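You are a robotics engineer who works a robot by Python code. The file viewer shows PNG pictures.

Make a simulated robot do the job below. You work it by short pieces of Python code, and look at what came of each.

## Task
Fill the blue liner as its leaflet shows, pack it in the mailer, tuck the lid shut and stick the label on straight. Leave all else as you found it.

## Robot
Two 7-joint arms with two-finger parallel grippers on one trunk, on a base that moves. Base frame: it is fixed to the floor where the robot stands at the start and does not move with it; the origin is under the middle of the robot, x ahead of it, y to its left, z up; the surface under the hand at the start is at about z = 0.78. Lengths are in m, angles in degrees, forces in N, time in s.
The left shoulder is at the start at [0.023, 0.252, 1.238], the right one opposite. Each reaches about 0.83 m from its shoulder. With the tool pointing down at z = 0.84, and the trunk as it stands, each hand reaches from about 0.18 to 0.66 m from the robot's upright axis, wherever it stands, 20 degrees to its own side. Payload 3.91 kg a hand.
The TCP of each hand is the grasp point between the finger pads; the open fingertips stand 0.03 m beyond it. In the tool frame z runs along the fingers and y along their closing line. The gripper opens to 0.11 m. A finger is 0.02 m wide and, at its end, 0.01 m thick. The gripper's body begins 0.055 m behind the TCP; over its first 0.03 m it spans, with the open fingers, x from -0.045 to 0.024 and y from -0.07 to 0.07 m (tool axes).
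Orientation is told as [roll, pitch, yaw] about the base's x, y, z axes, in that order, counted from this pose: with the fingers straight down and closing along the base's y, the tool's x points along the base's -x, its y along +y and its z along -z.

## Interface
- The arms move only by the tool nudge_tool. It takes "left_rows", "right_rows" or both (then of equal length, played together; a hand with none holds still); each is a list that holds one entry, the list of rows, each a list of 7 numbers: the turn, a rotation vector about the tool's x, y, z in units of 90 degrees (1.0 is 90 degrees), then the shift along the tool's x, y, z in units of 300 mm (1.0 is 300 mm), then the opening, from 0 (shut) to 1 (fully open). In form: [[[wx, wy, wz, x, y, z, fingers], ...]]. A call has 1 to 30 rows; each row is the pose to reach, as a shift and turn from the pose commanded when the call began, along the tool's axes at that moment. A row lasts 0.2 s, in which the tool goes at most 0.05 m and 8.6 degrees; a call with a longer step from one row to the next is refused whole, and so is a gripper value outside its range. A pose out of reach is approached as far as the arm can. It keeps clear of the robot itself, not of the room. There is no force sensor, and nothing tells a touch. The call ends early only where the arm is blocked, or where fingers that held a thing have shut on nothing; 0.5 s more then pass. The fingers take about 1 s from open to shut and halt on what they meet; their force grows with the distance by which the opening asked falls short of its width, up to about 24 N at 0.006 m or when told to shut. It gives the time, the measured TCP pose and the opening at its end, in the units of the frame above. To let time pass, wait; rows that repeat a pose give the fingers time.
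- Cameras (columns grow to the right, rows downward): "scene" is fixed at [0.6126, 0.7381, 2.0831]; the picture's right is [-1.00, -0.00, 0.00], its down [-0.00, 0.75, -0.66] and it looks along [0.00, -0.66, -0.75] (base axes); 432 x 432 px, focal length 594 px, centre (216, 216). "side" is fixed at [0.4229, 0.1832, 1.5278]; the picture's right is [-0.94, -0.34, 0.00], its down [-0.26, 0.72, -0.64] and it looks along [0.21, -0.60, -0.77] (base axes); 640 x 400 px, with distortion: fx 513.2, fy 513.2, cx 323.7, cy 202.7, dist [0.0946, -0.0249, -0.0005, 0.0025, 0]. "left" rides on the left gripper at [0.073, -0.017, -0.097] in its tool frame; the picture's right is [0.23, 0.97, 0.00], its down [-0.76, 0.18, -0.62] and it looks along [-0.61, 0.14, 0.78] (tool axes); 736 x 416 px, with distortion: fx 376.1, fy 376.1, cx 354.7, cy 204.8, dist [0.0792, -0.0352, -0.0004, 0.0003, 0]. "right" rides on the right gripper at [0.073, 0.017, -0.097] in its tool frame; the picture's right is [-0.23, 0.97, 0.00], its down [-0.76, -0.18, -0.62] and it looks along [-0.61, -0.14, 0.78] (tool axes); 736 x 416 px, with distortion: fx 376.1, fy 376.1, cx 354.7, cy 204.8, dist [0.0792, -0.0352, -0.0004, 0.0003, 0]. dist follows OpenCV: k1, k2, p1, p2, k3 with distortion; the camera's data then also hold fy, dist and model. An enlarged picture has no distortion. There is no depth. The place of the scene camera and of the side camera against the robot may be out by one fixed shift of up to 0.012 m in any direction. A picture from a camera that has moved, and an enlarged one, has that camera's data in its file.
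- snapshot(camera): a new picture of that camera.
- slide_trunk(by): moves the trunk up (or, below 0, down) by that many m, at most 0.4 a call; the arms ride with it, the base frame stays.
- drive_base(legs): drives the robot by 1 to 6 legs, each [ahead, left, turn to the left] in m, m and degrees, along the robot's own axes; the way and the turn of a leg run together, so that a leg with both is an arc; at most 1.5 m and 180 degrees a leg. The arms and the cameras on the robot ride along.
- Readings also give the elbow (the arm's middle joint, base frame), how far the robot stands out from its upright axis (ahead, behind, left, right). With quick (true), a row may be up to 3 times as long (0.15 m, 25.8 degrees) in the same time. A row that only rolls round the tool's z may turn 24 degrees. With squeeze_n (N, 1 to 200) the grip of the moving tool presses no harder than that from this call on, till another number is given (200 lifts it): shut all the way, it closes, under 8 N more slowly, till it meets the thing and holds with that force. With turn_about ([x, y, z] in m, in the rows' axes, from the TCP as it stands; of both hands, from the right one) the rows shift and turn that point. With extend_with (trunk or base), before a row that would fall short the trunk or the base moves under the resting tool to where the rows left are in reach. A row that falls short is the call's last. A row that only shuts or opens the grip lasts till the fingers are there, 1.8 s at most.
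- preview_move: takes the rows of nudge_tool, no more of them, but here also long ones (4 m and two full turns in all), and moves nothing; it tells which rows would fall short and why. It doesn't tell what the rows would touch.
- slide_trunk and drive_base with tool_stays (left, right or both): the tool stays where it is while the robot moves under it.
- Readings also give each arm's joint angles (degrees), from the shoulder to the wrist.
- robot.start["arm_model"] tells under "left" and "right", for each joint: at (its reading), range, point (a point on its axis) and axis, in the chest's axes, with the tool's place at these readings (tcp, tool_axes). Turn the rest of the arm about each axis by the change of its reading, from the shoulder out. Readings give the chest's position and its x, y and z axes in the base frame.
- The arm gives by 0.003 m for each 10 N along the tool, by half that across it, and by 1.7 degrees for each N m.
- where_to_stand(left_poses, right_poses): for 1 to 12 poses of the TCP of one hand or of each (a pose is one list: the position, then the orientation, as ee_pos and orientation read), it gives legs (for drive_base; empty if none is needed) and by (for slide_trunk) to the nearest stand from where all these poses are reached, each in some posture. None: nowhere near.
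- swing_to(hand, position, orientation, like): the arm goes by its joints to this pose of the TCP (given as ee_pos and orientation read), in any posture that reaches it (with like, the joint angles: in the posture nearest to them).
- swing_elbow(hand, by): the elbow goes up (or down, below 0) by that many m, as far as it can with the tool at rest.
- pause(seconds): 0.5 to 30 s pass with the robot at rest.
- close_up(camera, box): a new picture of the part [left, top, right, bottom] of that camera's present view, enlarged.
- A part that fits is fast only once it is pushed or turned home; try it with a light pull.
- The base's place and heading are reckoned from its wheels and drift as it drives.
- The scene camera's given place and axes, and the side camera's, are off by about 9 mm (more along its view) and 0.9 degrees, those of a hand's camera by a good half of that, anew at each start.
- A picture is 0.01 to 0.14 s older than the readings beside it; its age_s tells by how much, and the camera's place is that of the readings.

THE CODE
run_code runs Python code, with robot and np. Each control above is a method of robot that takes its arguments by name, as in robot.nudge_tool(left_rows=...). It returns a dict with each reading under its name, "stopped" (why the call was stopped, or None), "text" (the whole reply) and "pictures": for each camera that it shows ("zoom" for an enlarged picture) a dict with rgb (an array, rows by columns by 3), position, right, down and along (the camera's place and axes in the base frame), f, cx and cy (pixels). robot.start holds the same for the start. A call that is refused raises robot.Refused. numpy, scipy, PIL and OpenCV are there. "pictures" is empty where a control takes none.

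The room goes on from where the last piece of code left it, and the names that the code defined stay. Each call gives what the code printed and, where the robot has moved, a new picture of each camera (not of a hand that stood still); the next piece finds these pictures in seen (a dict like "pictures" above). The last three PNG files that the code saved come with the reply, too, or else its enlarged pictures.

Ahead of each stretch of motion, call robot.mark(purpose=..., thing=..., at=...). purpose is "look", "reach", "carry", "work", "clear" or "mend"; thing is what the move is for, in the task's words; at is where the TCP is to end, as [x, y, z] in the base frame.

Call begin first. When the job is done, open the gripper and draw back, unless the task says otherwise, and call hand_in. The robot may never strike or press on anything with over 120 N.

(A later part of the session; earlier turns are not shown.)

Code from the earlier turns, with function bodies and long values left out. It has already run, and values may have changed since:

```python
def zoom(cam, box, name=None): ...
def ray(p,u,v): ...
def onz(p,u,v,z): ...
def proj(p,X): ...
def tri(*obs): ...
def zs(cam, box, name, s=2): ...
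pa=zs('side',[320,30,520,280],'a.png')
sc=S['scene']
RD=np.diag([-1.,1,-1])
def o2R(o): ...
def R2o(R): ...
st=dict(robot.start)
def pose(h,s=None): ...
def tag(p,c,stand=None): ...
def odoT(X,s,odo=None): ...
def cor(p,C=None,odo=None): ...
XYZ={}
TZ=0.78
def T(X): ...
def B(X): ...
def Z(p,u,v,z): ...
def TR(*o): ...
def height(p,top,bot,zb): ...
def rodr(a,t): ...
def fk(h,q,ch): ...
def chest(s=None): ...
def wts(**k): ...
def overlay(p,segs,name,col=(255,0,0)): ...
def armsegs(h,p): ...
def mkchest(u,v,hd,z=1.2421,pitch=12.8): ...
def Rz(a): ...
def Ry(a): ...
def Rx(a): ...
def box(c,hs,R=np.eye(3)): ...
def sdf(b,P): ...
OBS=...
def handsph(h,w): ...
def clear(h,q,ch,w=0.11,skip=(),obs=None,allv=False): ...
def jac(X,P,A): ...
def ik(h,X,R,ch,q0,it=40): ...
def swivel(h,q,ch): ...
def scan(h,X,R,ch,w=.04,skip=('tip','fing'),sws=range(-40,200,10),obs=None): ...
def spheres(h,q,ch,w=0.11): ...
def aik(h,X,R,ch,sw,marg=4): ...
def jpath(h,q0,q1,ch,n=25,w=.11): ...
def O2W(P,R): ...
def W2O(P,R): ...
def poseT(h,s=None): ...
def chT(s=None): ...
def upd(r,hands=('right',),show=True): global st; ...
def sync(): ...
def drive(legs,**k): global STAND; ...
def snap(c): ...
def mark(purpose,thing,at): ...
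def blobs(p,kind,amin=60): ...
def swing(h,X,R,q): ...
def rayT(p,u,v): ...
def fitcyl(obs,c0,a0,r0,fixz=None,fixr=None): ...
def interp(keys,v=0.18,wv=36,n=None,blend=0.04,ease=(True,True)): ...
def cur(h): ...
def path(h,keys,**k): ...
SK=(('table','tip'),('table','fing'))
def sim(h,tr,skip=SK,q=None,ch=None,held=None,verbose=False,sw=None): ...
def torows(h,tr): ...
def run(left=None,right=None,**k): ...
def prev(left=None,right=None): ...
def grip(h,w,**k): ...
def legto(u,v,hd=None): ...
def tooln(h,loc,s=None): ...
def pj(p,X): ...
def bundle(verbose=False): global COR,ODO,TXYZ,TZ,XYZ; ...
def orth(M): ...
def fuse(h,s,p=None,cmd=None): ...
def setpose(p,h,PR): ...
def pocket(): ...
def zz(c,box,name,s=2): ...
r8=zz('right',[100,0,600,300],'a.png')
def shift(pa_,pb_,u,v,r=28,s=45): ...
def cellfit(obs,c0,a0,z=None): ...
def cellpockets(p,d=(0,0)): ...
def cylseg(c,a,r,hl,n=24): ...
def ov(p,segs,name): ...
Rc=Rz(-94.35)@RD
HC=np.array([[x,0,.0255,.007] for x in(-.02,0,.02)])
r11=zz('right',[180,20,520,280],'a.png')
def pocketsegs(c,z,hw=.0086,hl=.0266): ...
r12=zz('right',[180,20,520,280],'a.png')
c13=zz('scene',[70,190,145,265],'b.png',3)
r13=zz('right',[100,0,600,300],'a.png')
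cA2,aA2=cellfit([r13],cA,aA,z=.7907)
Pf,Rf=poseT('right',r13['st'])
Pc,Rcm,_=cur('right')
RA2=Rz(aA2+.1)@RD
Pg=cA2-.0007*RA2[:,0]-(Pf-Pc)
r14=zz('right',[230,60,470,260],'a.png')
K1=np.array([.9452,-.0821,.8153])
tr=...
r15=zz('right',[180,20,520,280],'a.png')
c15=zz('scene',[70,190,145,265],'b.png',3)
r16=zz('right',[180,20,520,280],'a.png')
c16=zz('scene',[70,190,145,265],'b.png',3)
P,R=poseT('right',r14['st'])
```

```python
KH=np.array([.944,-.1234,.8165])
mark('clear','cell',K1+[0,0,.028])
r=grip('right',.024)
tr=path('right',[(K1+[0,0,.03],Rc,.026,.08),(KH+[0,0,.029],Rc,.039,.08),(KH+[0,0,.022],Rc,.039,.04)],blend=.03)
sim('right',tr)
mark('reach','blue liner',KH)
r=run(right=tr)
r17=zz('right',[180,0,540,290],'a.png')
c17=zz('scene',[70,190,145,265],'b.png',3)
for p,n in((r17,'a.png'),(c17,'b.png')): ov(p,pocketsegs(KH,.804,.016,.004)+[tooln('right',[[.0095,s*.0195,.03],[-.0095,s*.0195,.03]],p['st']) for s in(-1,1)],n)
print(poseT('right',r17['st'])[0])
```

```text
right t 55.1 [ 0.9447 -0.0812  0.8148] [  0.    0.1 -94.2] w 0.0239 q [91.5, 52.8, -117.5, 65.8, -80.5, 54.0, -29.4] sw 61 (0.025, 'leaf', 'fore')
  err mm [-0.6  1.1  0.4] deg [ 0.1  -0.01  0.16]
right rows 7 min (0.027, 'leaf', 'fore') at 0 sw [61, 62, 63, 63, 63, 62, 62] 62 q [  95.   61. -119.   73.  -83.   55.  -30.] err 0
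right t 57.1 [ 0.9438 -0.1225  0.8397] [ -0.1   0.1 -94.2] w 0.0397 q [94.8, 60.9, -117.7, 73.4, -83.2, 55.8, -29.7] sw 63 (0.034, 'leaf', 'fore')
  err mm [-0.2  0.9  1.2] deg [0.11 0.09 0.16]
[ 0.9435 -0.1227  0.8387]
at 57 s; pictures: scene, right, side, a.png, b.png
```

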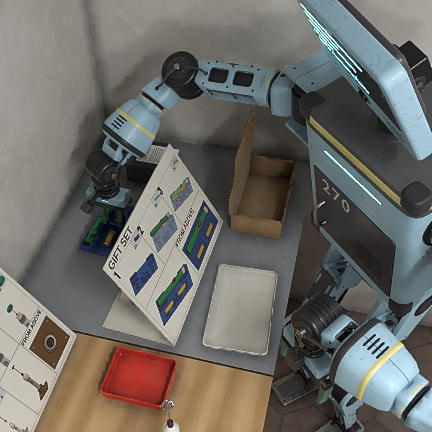

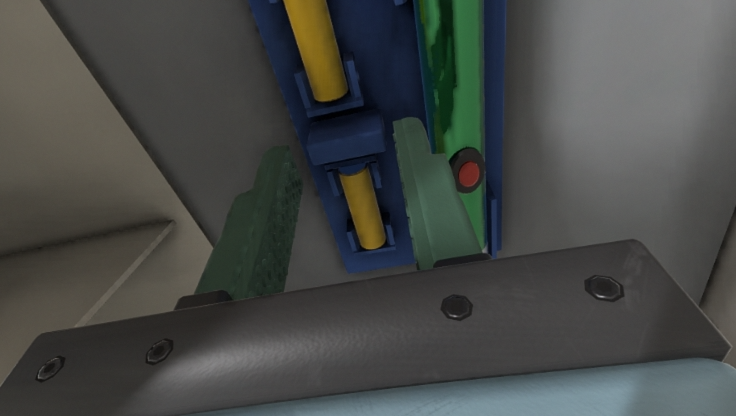

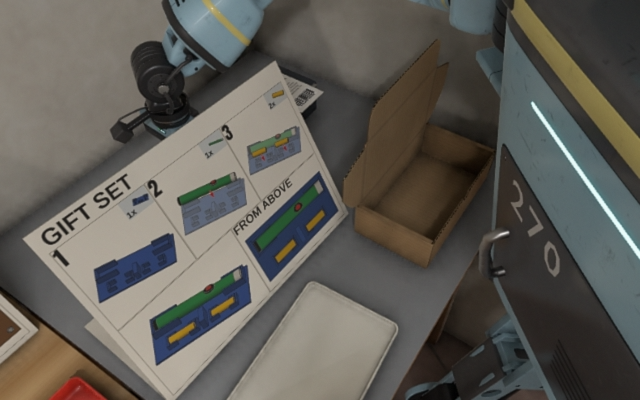

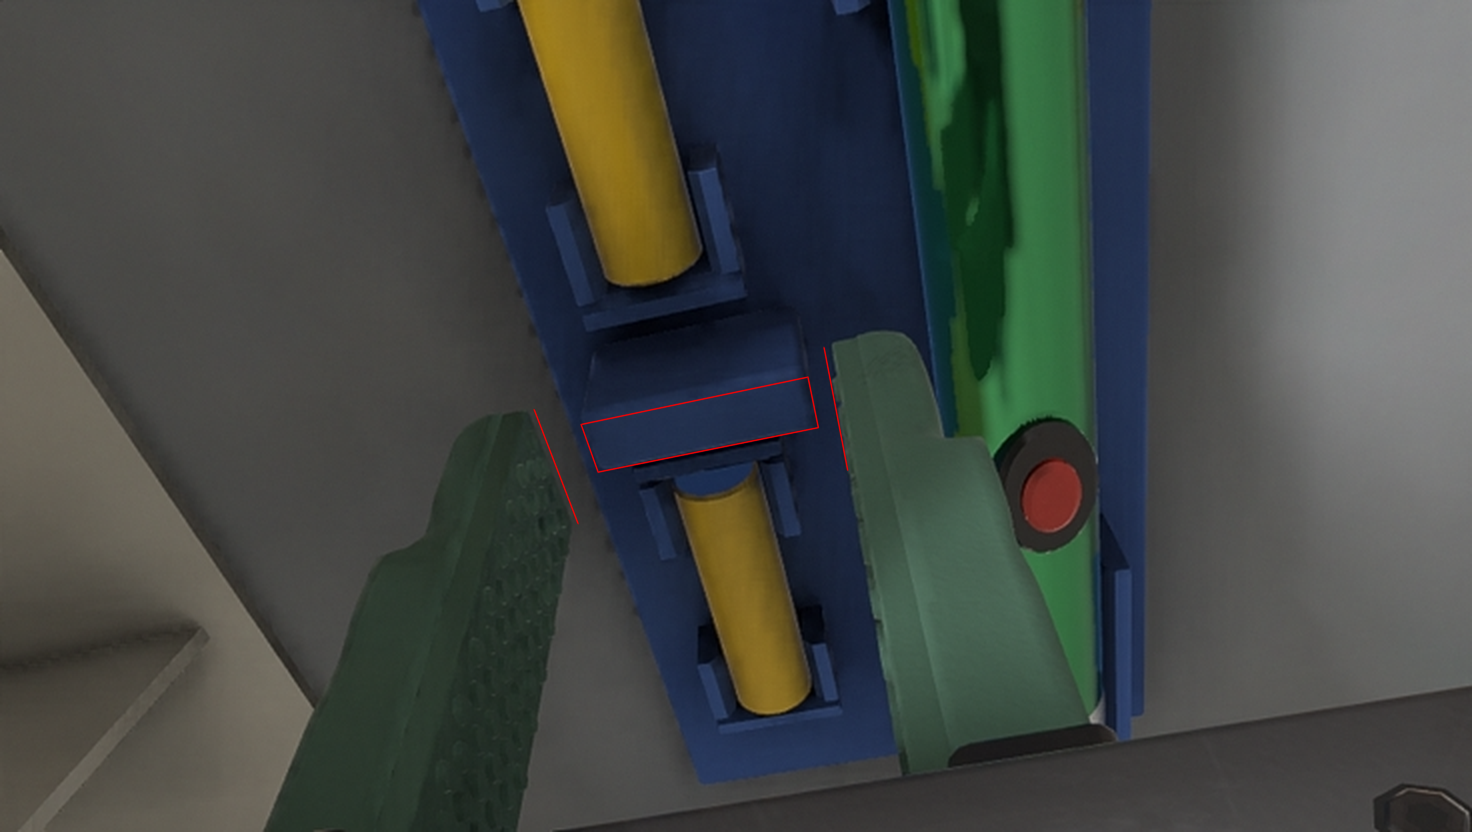

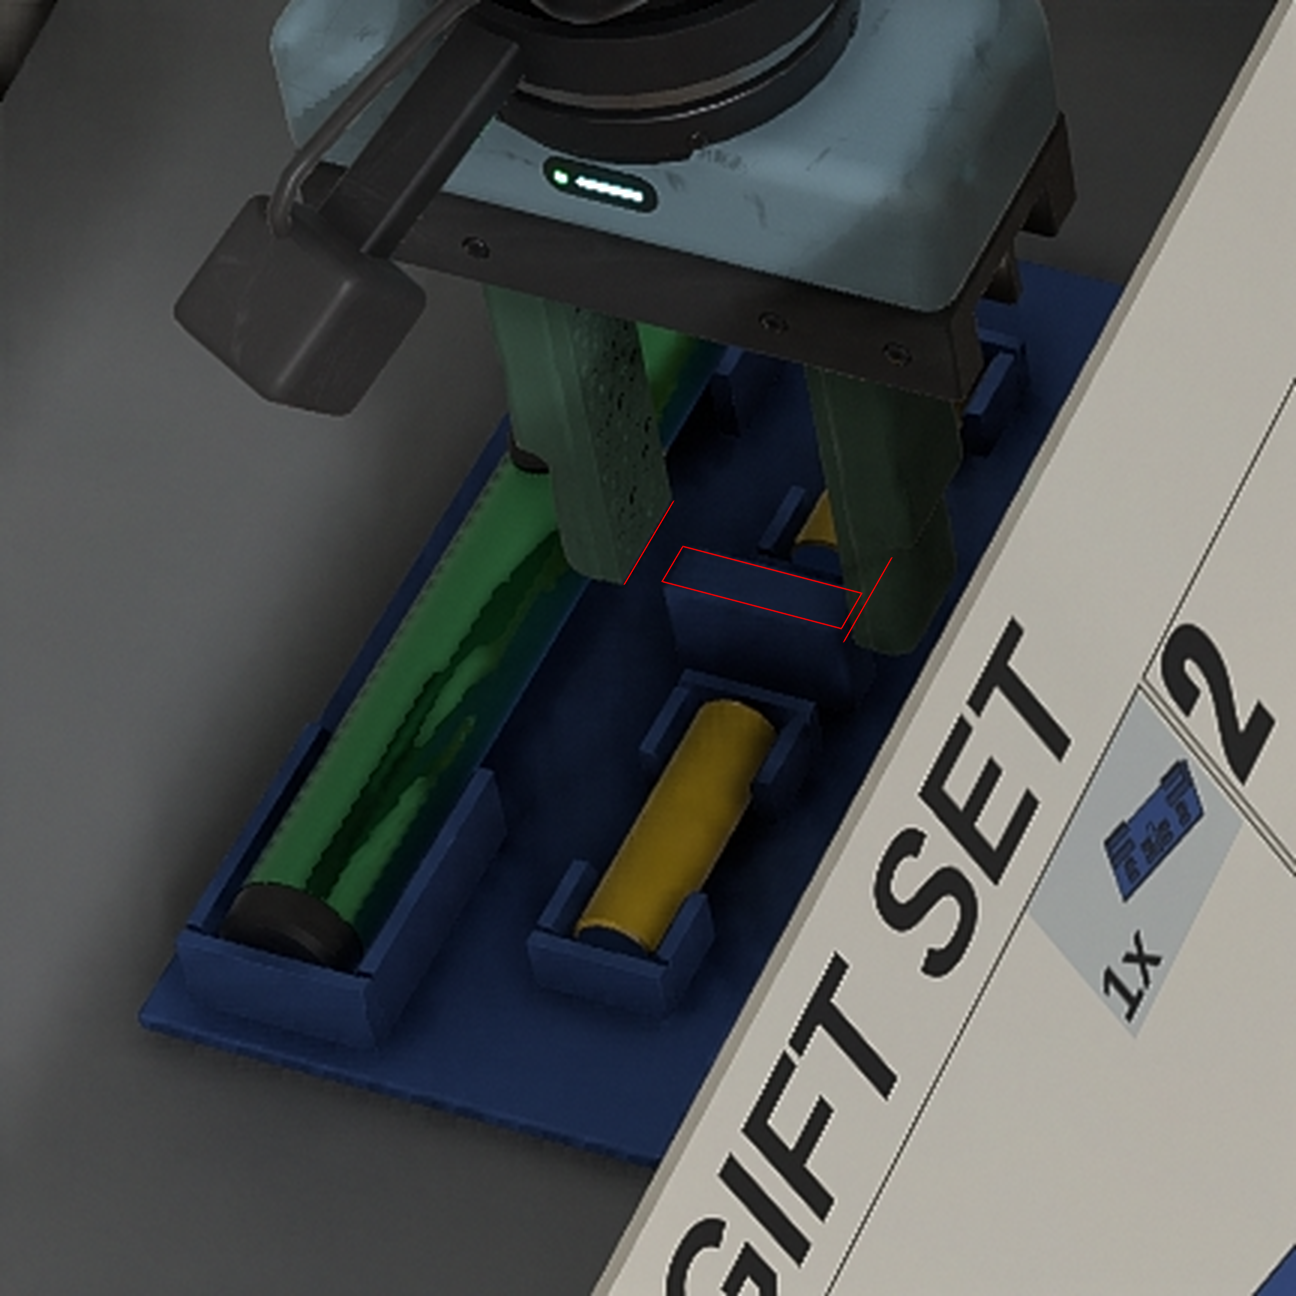

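```python
Pg=KH+[.0002,-.0005,0]
r=run(right=path('right',[(Pg,Rc,.039,.045)])+[(Pg,Rc,0)])
r18=zz('right',[180,0,540,290],'a.png')
m1=zz('side',[335,120,425,220],'b.png')
m2=zz('scene',[225,105,285,165],'c.png')
def onplane(p,u,v,n,c):
    o,d=rayT(p,u,v);n=np.array(n,float);return o+d*(c-o@n)/(d@n)
for k in('FLtop','FRtop','FLbot','BLbot','BLtop','notch'): print(k,T(XYZ[k]))
for nm,uv in dict(tuckR=(697,31),tuckR2=(704,40),tuckL=(495,247),tuckL2=(485,272),crL=(475,355),crR=(694,120),sfL=(402,472),sfL2=(399,540),sfL3=(412,557),sfL4=(434,563),sfL5=(455,553),sfR=(731,104),sfR2=(716,175),sfR3=(700,222),sfR4=(670,288),sfLroot=(469,370),hingeL=(462,548)).items(): print(nm,onplane(pa,*uv,[1,0,0],.6205))
```

```text
right t 58.8 [ 0.9443 -0.1222  0.818 ] [ -0.1   0.  -94.4] w 0.031 q [91.5, 59.0, -117.3, 70.2, -82.1, 53.4, -31.0] sw 61 (0.027, 'leaf', 'fore')
  err mm [0.1 1.7 1.5] deg [ 0.01  0.1  -0.04]
FLtop [ 0.4817 -0.2006  0.8504]
FRtop [ 0.4819 -0.4534  0.8465]
FLbot [ 0.4804 -0.2006  0.7813]
BLbot [ 0.622  -0.2006  0.7804]
BLtop [ 0.6213 -0.198   0.8485]
notch [ 0.4825 -0.3262  0.8357]
tuckR [ 0.6205 -0.423   1.0426]
tuckR2 [ 0.6205 -0.4356  1.0308]
tuckL [ 0.6205 -0.2247  1.0399]
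tuckL2 [ 0.6205 -0.2174  1.0307]
crL [ 0.6205 -0.2149  0.9824]
crR [ 0.6205 -0.4443  0.9768]
sfL [ 0.6205 -0.1538  0.9572]
sfL2 [ 0.6205 -0.154   0.9089]
sfL3 [ 0.6205 -0.1673  0.8828]
sfL4 [ 0.6205 -0.1902  0.855 ]
sfL5 [ 0.6205 -0.2123  0.841 ]
sfR [ 0.6205 -0.4996  0.955 ]
sfR2 [ 0.6205 -0.5004  0.9048]
sfR3 [ 0.6205 -0.4899  0.8767]
sfR4 [ 0.6205 -0.4609  0.8455]
sfLroot [ 0.6205 -0.2103  0.9765]
hingeL [ 0.6205 -0.2198  0.8377]
at 59 s; pictures: scene, right, side, a.png, b.png, c.png
```

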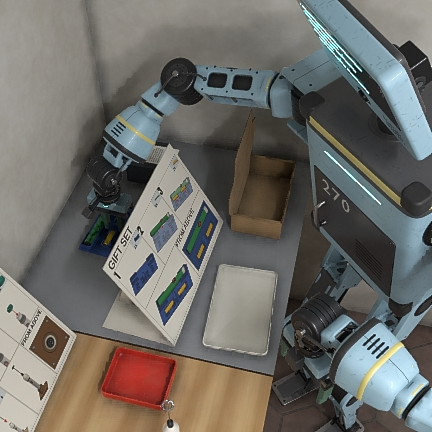

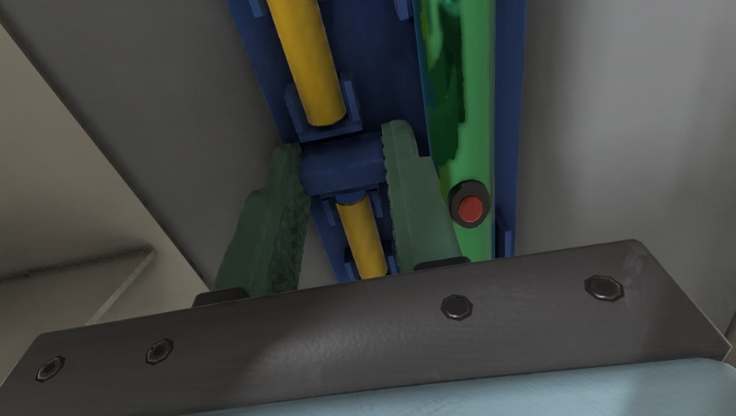

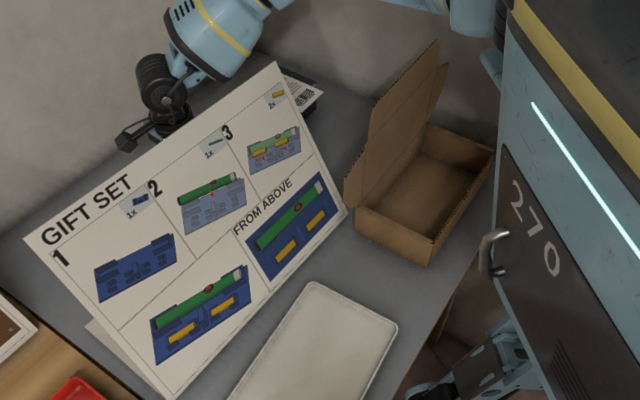

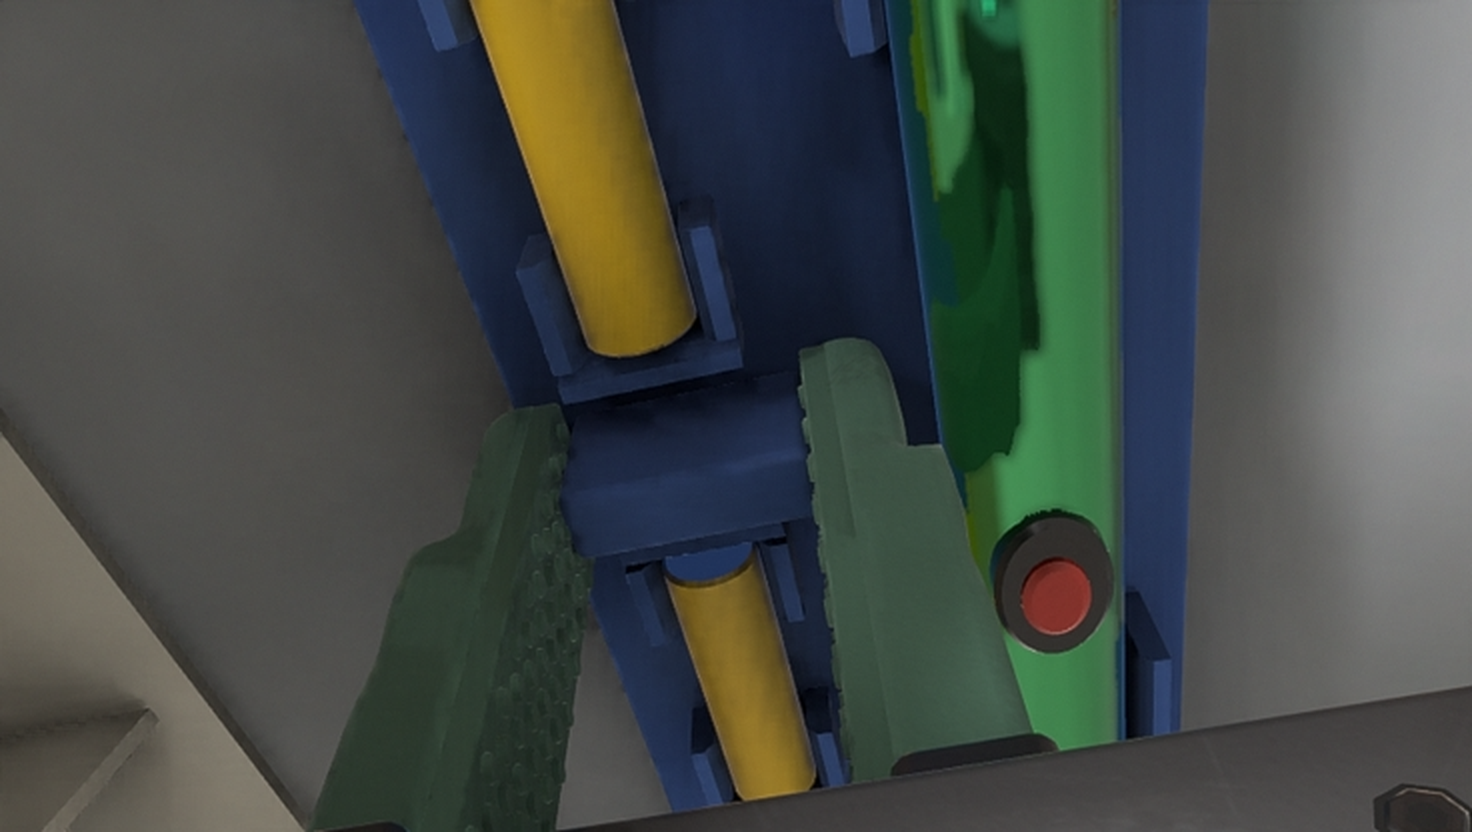

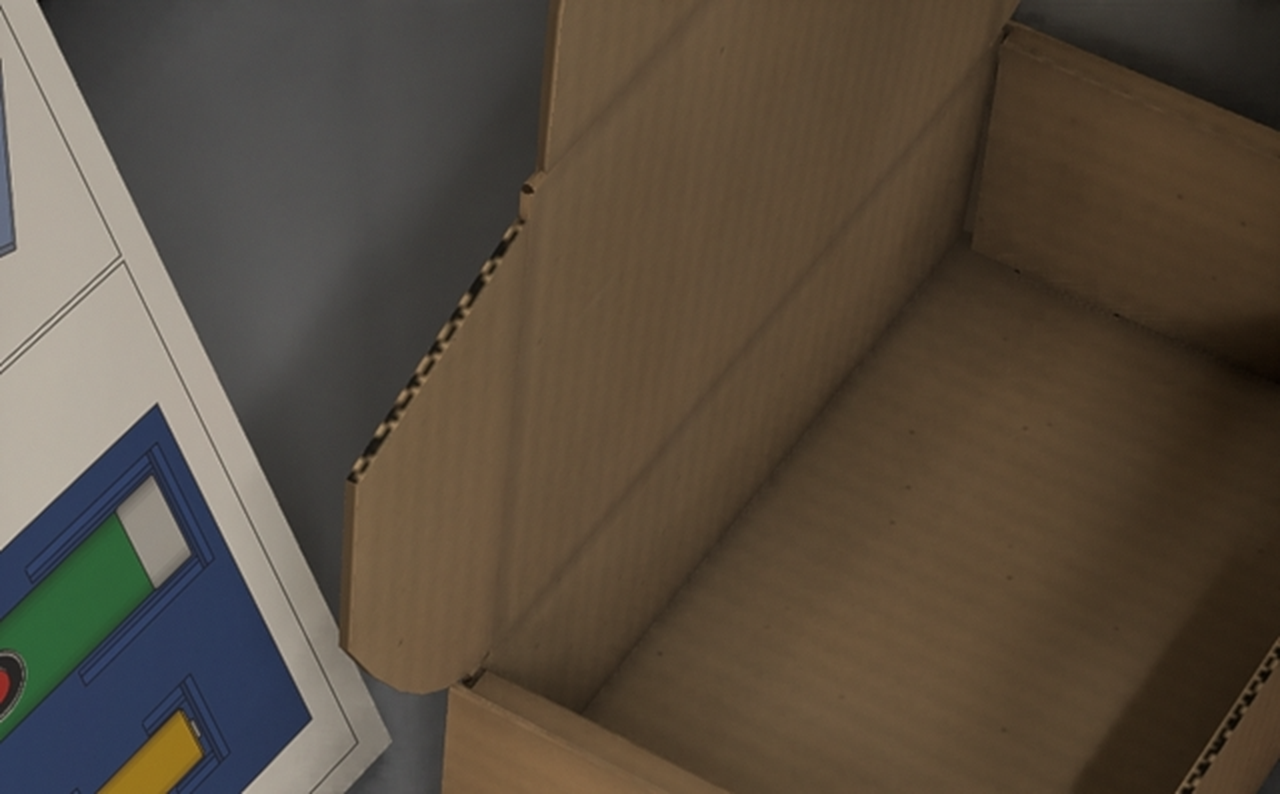

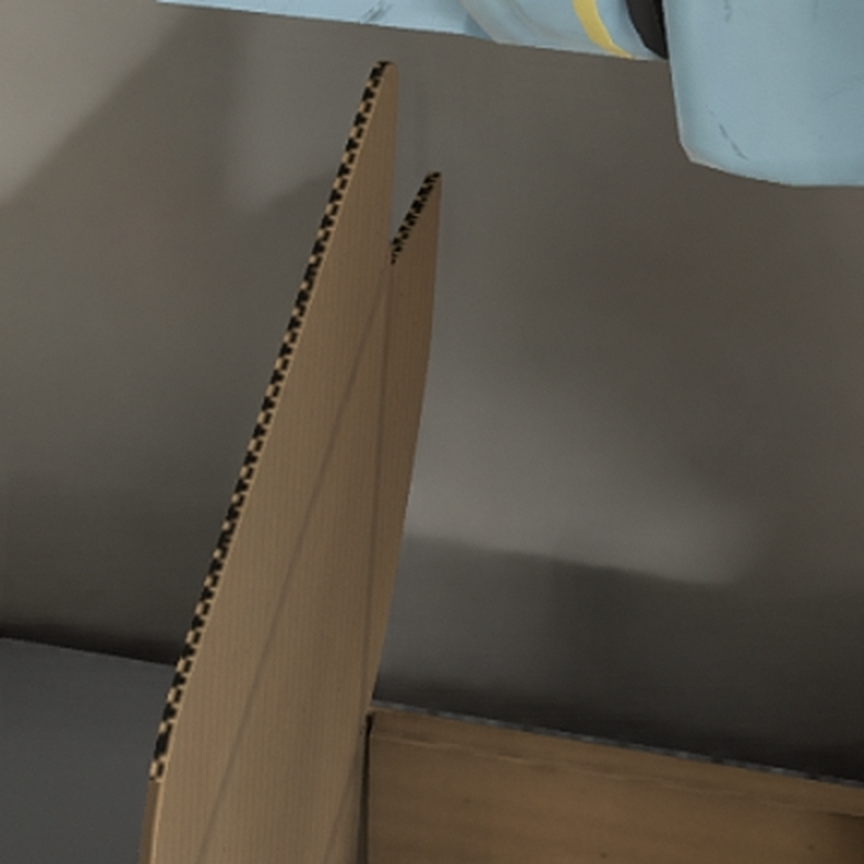

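```python
for nm,uv in dict(dcTop=(532,215),dcBot=(506,620),h1=(540,595),h2=(980,68),t1=(560,157),t2=(700,8),f1=(357,482),f2=(349,650),f3=(383,685),f4=(413,695),f5=(447,689),f0=(524,222)).items(): print(nm,onplane(m1,*uv,[1,0,0],.619))
for nm,uv in dict(swOut=(672,794),swIn=(725,792),rIn=(1003,45),rOut=(1016,24),rIn2=(1277,165),fwIn=(1177,792),fwOut=(1194,792)).items(): print(nm,T(Z(m1,*uv,.848)))
def tool(zdir,ydir):
    z=np.array(zdir,float);z/=np.linalg.norm(z);y=np.array(ydir,float);y-=z*(y@z);y/=np.linalg.norm(y);return np.stack([np.cross(y,z),y,z],1)
R90=Rz(-90)@RD
ROOM={k:OBS[k] for k in('leaf','wallR','wallB','table','tall','leaf2')}
KP=[('right','place',[.535,-.327,.82],R90),('right','above',[.535,-.327,1.05],R90),('right','flapR',[.635,-.48,.97],Rx(-12)@R90),('right','flapL',[.635,-.17,.96],Rx(-25)@R90),
('right','tuck',[.62,-.327,1.05],R90),('right','tuck2',[.46,-.327,.9],Ry(-40)@R90),('right','tuck3',[.55,-.327,.98],Ry(-90)@R90),('right','label',[.825,-.378,.863],Ry(-68)@R90),('right','label2',[.48,-.327,.88],Ry(-68)@R90),
('left','flapL',[.625,-.16,.95],Rx(-45)@RD),('left','lid',[.58,-.29,.88],Rx(-35)@Ry(-20)@RD)]
def best(h,X,R,ch):
    o=[]
    for sw in range(30,200,10):
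        qs=[q for q in aik(h,np.array(X),R,ch,sw,6) if q[1]<84 and q[3]>25]
        if qs and clear(h,qs[0],ch,.02,('tip','fing','body','carr','flange'),ROOM)[0]>.025: o.append(sw)
    return (o[0],o[-1],len(o)) if o else None
print([k[1] for k in KP])
for stand in((.15,.0,0),(.2,0,0),(.2,-.05,0),(.2,.03,-15),(.24,.0,-15),(.24,-.05,-15),(.25,.03,-30),(.28,-.03,-30),(.12,0,15),(.2,.08,0)):
    print(stand,[best(h,X,R,mkchest(*stand)) for h,n,X,R in KP])
```

```text
dcTop [ 0.619  -0.2112  0.977 ]
dcBot [ 0.619  -0.2157  0.8557]
h1 [ 0.619  -0.2303  0.8497]
h2 [ 0.619  -0.435   0.8476]
t1 [ 0.619  -0.2203  0.9847]
t2 [ 0.619  -0.2733  0.983 ]
f1 [ 0.619  -0.1519  0.9567]
f2 [ 0.619  -0.1518  0.9088]
f3 [ 0.619  -0.1656  0.8844]
f4 [ 0.619  -0.178   0.8687]
f5 [ 0.619  -0.1922  0.8564]
f0 [ 0.619  -0.2082  0.9776]
swOut [ 0.5693 -0.2006  0.848 ]
swIn [ 0.5605 -0.2072  0.848 ]
rIn [ 0.618 -0.445  0.848]
rOut [ 0.6189 -0.4536  0.848 ]
rIn2 [ 0.5456 -0.4436  0.848 ]
fwIn [ 0.4837 -0.2596  0.848 ]
fwOut [ 0.4808 -0.2615  0.848 ]
['place', 'above', 'flapR', 'flapL', 'tuck', 'tuck2', 'tuck3', 'label', 'label2', 'flapL', 'lid']
(0.15, 0.0, 0) [(140, 150, 2), None, None, (40, 90, 6), None, None, (130, 190, 7), (50, 190, 14), (130, 180, 6), (50, 170, 13), None]
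(0.2, 0, 0) [(140, 140, 1), None, None, (40, 90, 6), None, None, (130, 180, 6), (130, 190, 7), (110, 160, 6), (40, 170, 14), None]
(0.2, -0.05, 0) [None, None, None, (40, 90, 6), None, None, (150, 190, 5), (150, 190, 5), (140, 180, 5), (40, 180, 15), (80, 160, 9)]
(0.2, 0.03, -15) [(130, 150, 3), None, None, (40, 90, 6), (50, 50, 1), (130, 190, 7), (120, 190, 8), (50, 190, 15), (110, 180, 8), (50, 180, 14), (70, 160, 10)]
(0.24, 0.0, -15) [(140, 150, 2), None, None, (40, 90, 6), None, None, (130, 190, 7), (50, 190, 9), (120, 180, 7), (60, 190, 14), (60, 170, 12)]
(0.24, -0.05, -15) [None, None, None, (30, 90, 7), None, None, (150, 190, 5), (140, 190, 6), (140, 190, 6), (60, 190, 14), (50, 180, 14)]
(0.25, 0.03, -30) [(50, 150, 5), None, (50, 140, 4), (40, 100, 7), (40, 60, 3), (120, 190, 8), (120, 190, 8), (50, 190, 15), (110, 190, 9), (70, 190, 13), (50, 180, 14)]
(0.28, -0.03, -30) [(140, 150, 2), None, None, (60, 90, 4), (40, 40, 1), None, (140, 190, 6), (50, 190, 11), (130, 190, 7), (70, 190, 13), (50, 190, 15)]
(0.12, 0, 15) [(140, 140, 1), None, None, (50, 90, 5), None, None, (130, 170, 5), (40, 190, 11), (110, 150, 5), None, None]
(0.2, 0.08, 0) [(110, 150, 5), None, None, (50, 90, 5), None, None, (90, 180, 10), (40, 190, 15), (80, 160, 9), (50, 150, 11), None]
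at 59 s; pictures: none, as the robot has not moved
```

```python
c18=zz('scene',[262,262,432,432],'a.png')
p,R=chT();hd=np.degrees(np.arctan2(-R[0,1],R[1,1]))
for uv,z in(((275,392),.03),((283,404),.03),((300,372),.03),((333,425),.03),((345,415),.03)): print(Rz(-hd)@(T(Z(sc,*uv,z))-p))
print([k[1] for k in KP])
for stand in((.2,.12,-15),(.2,.18,-15),(.2,.08,-30),(.2,.14,-30),(.2,.2,-30),(.2,.06,-45),(.2,.12,-45),(.2,.18,0),(.25,.2,0),(.25,.14,-20),(.25,.2,-20)):
    print(stand,[best(h,X,R,mkchest(*stand)) for h,n,X,R in KP])
```

```text
[ 0.0952 -0.1267 -1.2119]
[ 0.0963 -0.0744 -1.2119]
[-0.0301 -0.1441 -1.2119]
[-0.0106  0.0784 -1.2119]
[-0.0699  0.0716 -1.2119]
['place', 'above', 'flapR', 'flapL', 'tuck', 'tuck2', 'tuck3', 'label', 'label2', 'flapL', 'lid']
(0.2, 0.12, -15) [(50, 160, 12), (70, 110, 5), (50, 190, 15), (40, 100, 7), (60, 110, 6), (80, 190, 12), (80, 190, 12), (40, 190, 16), (60, 190, 14), (50, 170, 13), None]
(0.2, 0.18, -15) [(50, 190, 15), (70, 110, 5), (50, 190, 15), (50, 100, 6), (60, 110, 6), (80, 190, 12), (60, 190, 14), None, (50, 190, 15), (50, 150, 11), None]
(0.2, 0.08, -30) [(50, 190, 15), (50, 110, 7), (50, 190, 15), (40, 110, 8), (40, 120, 9), (100, 190, 10), (100, 190, 10), None, (90, 190, 11), (60, 190, 14), (50, 170, 13)]
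(0.2, 0.14, -30) [(50, 190, 15), (50, 110, 7), None, (40, 110, 8), (50, 120, 8), (60, 190, 14), (60, 190, 14), None, (60, 190, 14), (50, 180, 14), (80, 140, 7)]
(0.2, 0.2, -30) [(50, 190, 15), (50, 110, 7), None, (40, 120, 9), (50, 130, 9), (60, 190, 14), (50, 190, 15), None, (50, 190, 15), (40, 180, 13), None]
(0.2, 0.06, -45) [(50, 180, 14), (40, 110, 8), None, None, (40, 140, 11), (60, 190, 12), (50, 190, 15), None, (60, 190, 14), (70, 190, 13), (50, 190, 15)]
(0.2, 0.12, -45) [(50, 190, 15), (40, 120, 9), None, None, (40, 160, 13), (60, 190, 14), (50, 190, 15), None, (50, 190, 15), (60, 190, 14), (50, 180, 14)]
(0.2, 0.18, 0) [(60, 150, 10), (100, 110, 2), (70, 190, 10), (60, 90, 4), (80, 110, 4), (90, 190, 11), (70, 190, 13), (40, 190, 15), (60, 190, 14), None, None]
(0.25, 0.2, 0) [(70, 150, 9), (100, 110, 2), (70, 140, 8), (60, 90, 4), (100, 110, 2), (90, 180, 10), (70, 190, 13), (40, 190, 16), (70, 190, 13), None, None]
(0.25, 0.14, -20) [(60, 160, 11), (70, 110, 5), (50, 190, 15), (40, 100, 7), (60, 110, 6), (80, 190, 12), (60, 190, 14), (40, 190, 16), (50, 190, 15), (40, 170, 14), None]
(0.25, 0.2, -20) [(50, 190, 15), (70, 110, 5), (50, 190, 15), (50, 100, 6), (60, 110, 6), (80, 190, 12), (60, 190, 14), None, (50, 190, 15), (50, 160, 9), None]
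at 59 s; pictures: a.png
```

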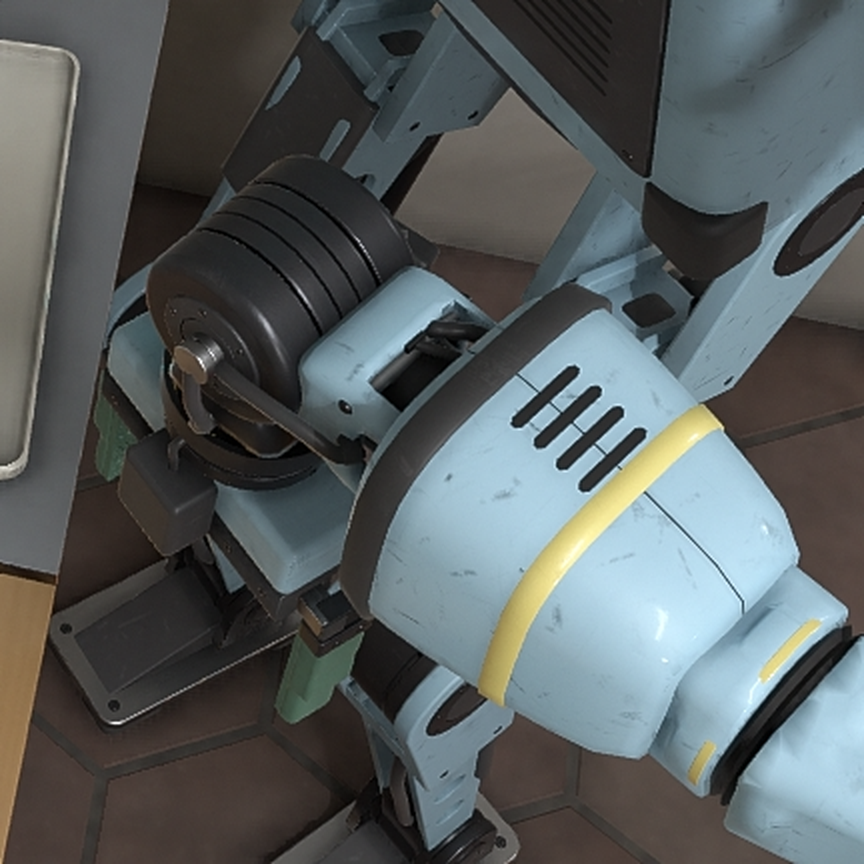

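```python
for uv in((425,160),(432,130),(350,70),(297,0),(432,195),(308,110)): print(uv,[np.round((Rz(-hd)@(T(Z(sc,*uv,z))-p))[:2],3) for z in(1.25,1.35,1.45,1.55)])
lf=zz('left',[0,0,736,416],'a.png');print([T(Z(lf,*uv,TZ+.01)) for uv in((540,484),(434,529),(616,548))])
HL=np.array([[x,y,.03,.008] for x in(-.09,0,.09) for y in(-.017,.06)])
def plan(stand,Xa=np.array([.535,-.327,1.125]),verbose=False):
    c0=chT();h0=np.degrees(np.arctan2(-c0[1][0,1],c0[1][1,1]));dh=stand[2]-h0
    c1=(np.array([stand[0],stand[1],c0[0][2]]),Rz(dh)@c0[1])
    X0=c0[0]+Rz(-dh)@(Xa-c1[0]);Rr=Rz(-dh)@R90;P0=cur('right')[0]
    tr=path('right',[(P0+[0,0,.03],Rc,0,.06),([.95,-.115,1.05],Rz(-88)@RD,0),([.92,-.08,1.125],Rz(-72)@RD,0),(X0,Rr,0)],v=.15,wv=30,blend=.08)
    print(stand,X0,R2o(Rr));q=sim('right',tr,held=HL)
    cl=[];cr=[]
    for t in np.linspace(0,1,9):
        ch=(c0[0]+t*(c1[0]-c0[0]),Rz(dh*t)@c0[1]);cr.append(clear('right',q,ch,.03));cl.append(clear('left',st['left_joint angles'],ch))
    print('  drive',min(cr),min(cl),fk('left',st['left_joint angles'],c1)[0])
    q2=sim('right',interp([(Xa,R90,.03),(np.array([.535,-.327,.82]),R90,.03)]),skip=SK+('mailer',),q=q,ch=c1,held=HL)
    print('  ',[best(h,X,R,c1) for h,n,X,R in KP]);return tr
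for stand in((.18,.08,-22),(.19,.11,-22),(.2,.1,-27),(.22,.1,-30)): plan(stand)
```

```text
(425, 160) [array([-0.048,  0.032]), array([0.051, 0.097]), array([0.15 , 0.162]), array([0.248, 0.227])]
(432, 130) [array([-0.127, -0.029]), array([-0.019,  0.043]), array([0.089, 0.115]), array([0.198, 0.187])]
(350, 70) [array([-0.115, -0.288]), array([-0.008, -0.185]), array([ 0.098, -0.082]), array([0.205, 0.022])]
(297, 0) [array([-0.198, -0.617]), array([-0.081, -0.474]), array([ 0.035, -0.331]), array([ 0.152, -0.188])]
(432, 195) [array([0.01 , 0.112]), array([0.102, 0.167]), array([0.194, 0.222]), array([0.285, 0.277])]
(308, 110) [array([ 0.061, -0.218]), array([ 0.147, -0.123]), array([ 0.232, -0.028]), array([0.318, 0.067])]
[array([0.5674, 0.4216, 0.7902]), array([0.6412, 0.4166, 0.7902]), array([0.5641, 0.4842, 0.7902])]
(0.18, 0.08, -22) [0.7753 0.0827 1.125 ] [  0.       0.     -23.3932]
right rows 25 min (0.027, 'leaf', 'fore') at 0 sw [61, 63, 70, 78, 84, 85, 83, 81, 80] 80 q [ 122.   45. -103.   97.  -77.   89.  -61.] err 0
  drive (0.024, 'wallR', 'elb') (0.048, 'tall', 'elb') [0.5646 0.131  0.9917]
right rows 11 min (0.006, 'flaps', 'body') at 7 sw [80, 80, 78, 77, 76, 75, 74, 73, 72, 71, 71] 71 q [  92.   37. -115.   84.  -96.   59.  -61.] err 0
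   [(50, 190, 15), (50, 110, 4), (50, 190, 15), (40, 100, 7), (50, 120, 8), (110, 190, 9), (100, 190, 10), None, (100, 190, 10), (50, 180, 14), (70, 150, 9)]
(0.19, 0.11, -22) [0.7988 0.0616 1.125 ] [  0.       0.     -23.3932]
right rows 25 min (0.027, 'leaf', 'fore') at 0 sw [61, 63, 70, 78, 84, 85, 84, 82, 81] 81 q [ 122.   48. -104.   97.  -77.   89.  -65.] err 0
  drive (0.038, 'wallR', 'elb') (0.048, 'tall', 'elb') [0.5746 0.161  0.9917]
right rows 11 min (0.006, 'flaps', 'body') at 7 sw [81, 80, 79, 78, 77, 75, 74, 73, 71, 70, 70] 70 q [  92.   40. -115.   84.  -96.   58.  -65.] err 0
   [(50, 190, 15), (60, 110, 6), (50, 190, 15), (40, 100, 7), (50, 120, 8), (90, 190, 11), (80, 190, 12), None, (70, 190, 13), (40, 180, 15), None]
(0.2, 0.1, -27) [0.7717 0.1017 1.125 ] [  0.       0.     -18.3932]
right rows 26 min (0.027, 'leaf', 'fore') at 0 sw [61, 63, 70, 77, 84, 85, 83, 81, 80] 80 q [ 121.   41. -103.   94.  -76.   89.  -66.] err 0
  drive (0.042, 'wallR', 'elb') (0.048, 'tall', 'elb') [0.5876 0.1173 0.9917]
right rows 11 min (0.006, 'flaps', 'body') at 7 sw [80, 79, 78, 77, 76, 75, 74, 73, 72, 72, 72] 72 q [  92.   34. -114.   81.  -95.   59.  -66.] err 0
   [(50, 190, 15), (50, 110, 7), (50, 190, 15), (40, 100, 7), (50, 120, 8), (90, 190, 11), (80, 190, 12), None, (80, 190, 12), (50, 190, 15), (60, 150, 10)]
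(0.22, 0.1, -30) [0.7561 0.1089 1.125 ] [  0.       0.     -15.3932]
right rows 26 min (0.027, 'leaf', 'fore') at 0 sw [61, 63, 70, 78, 84, 85, 83, 81, 80] 80 q [ 121.   40. -102.   96.  -76.   88.  -66.] err 0
  drive (0.041, 'wallR', 'elb') (0.048, 'tall', 'elb') [0.6079 0.097  0.9917]
right rows 11 min (0.006, 'flaps', 'body') at 7 sw [80, 79, 78, 77, 76, 75, 75, 74, 73, 72, 72] 72 q [  92.   32. -114.   83.  -96.   59.  -66.] err 0
   [(50, 190, 15), (50, 110, 7), (50, 190, 15), (40, 100, 7), (50, 120, 8), (90, 190, 11), (60, 190, 14), None, (60, 190, 14), (60, 190, 14), (60, 160, 11)]
at 59 s; pictures: a.png
```

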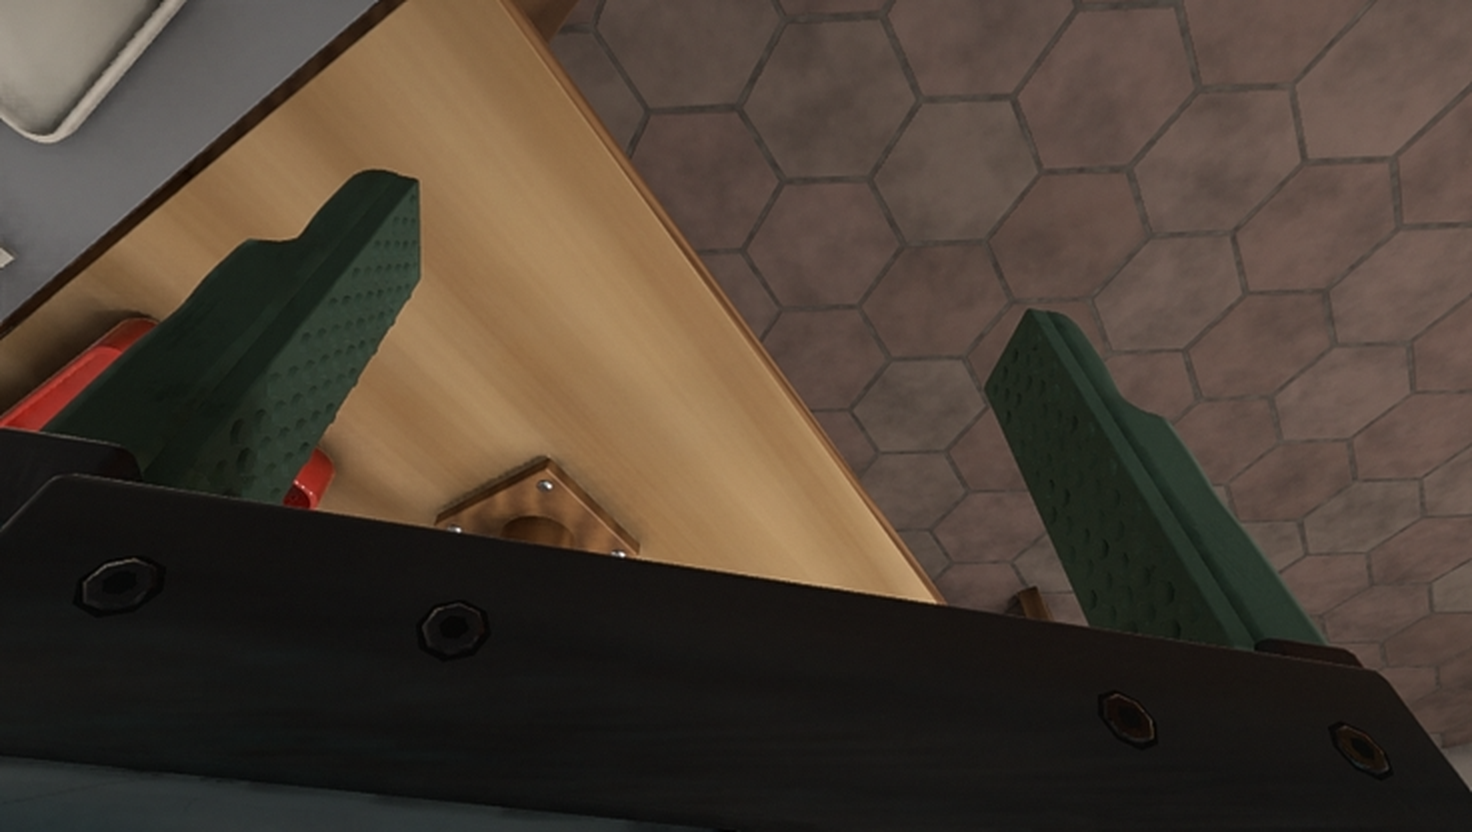

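```python
S3=(.2,.1,-27)
tr=plan(S3,Xa=np.array([.53,-.32,1.125]));prev(right=tr)
mark('carry','blue liner',[.538,-.327,.82])
r=run(right=tr[:6])
r19=zz('right',[180,0,540,290],'a.png')
c19=zz('scene',[55,160,155,260],'b.png')
print([shift(r18,r19,*uv) for uv in((1055,595),(640,340),(710,575))])
```

```text
(0.2, 0.1, -27) [0.7634 0.0991 1.125 ] [  0.       0.     -18.3932]
right rows 26 min (0.027, 'leaf', 'fore') at 0 sw [61, 63, 70, 77, 84, 85, 83, 81, 80] 80 q [ 121.   42. -103.   96.  -76.   88.  -64.] err 0
  drive (0.041, 'wallR', 'elb') (0.048, 'tall', 'elb') [0.5876 0.1173 0.9917]
right rows 11 min (0.006, 'flaps', 'body') at 8 sw [80, 79, 78, 77, 76, 75, 74, 73, 72, 72, 72] 72 q [  92.   34. -114.   81.  -95.   59.  -66.] err 0
   [(50, 190, 15), (50, 110, 7), (50, 190, 15), (40, 100, 7), (50, 120, 8), (90, 190, 11), (80, 190, 12), None, (80, 190, 12), (50, 190, 15), (60, 150, 10)]
every row is in reach
right t 60.5 [ 0.946  -0.1219  0.8852] [ -0.1   0.  -93.6] w 0.0309 q [101.7, 64.1, -118.3, 78.2, -83.8, 61.3, -29.3] sw 66 (0.055, 'leaf', 'fore')
  err mm [ 0.7  0.3 -0.7] deg [ 0.01  0.1  -0.47]
[array([-8.81,  0.09,  0.96]), array([ 3.64, -1.17,  0.99]), array([ 1.23, -0.08,  0.99])]
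at 60 s; pictures: scene, right, side, a.png, b.png
```

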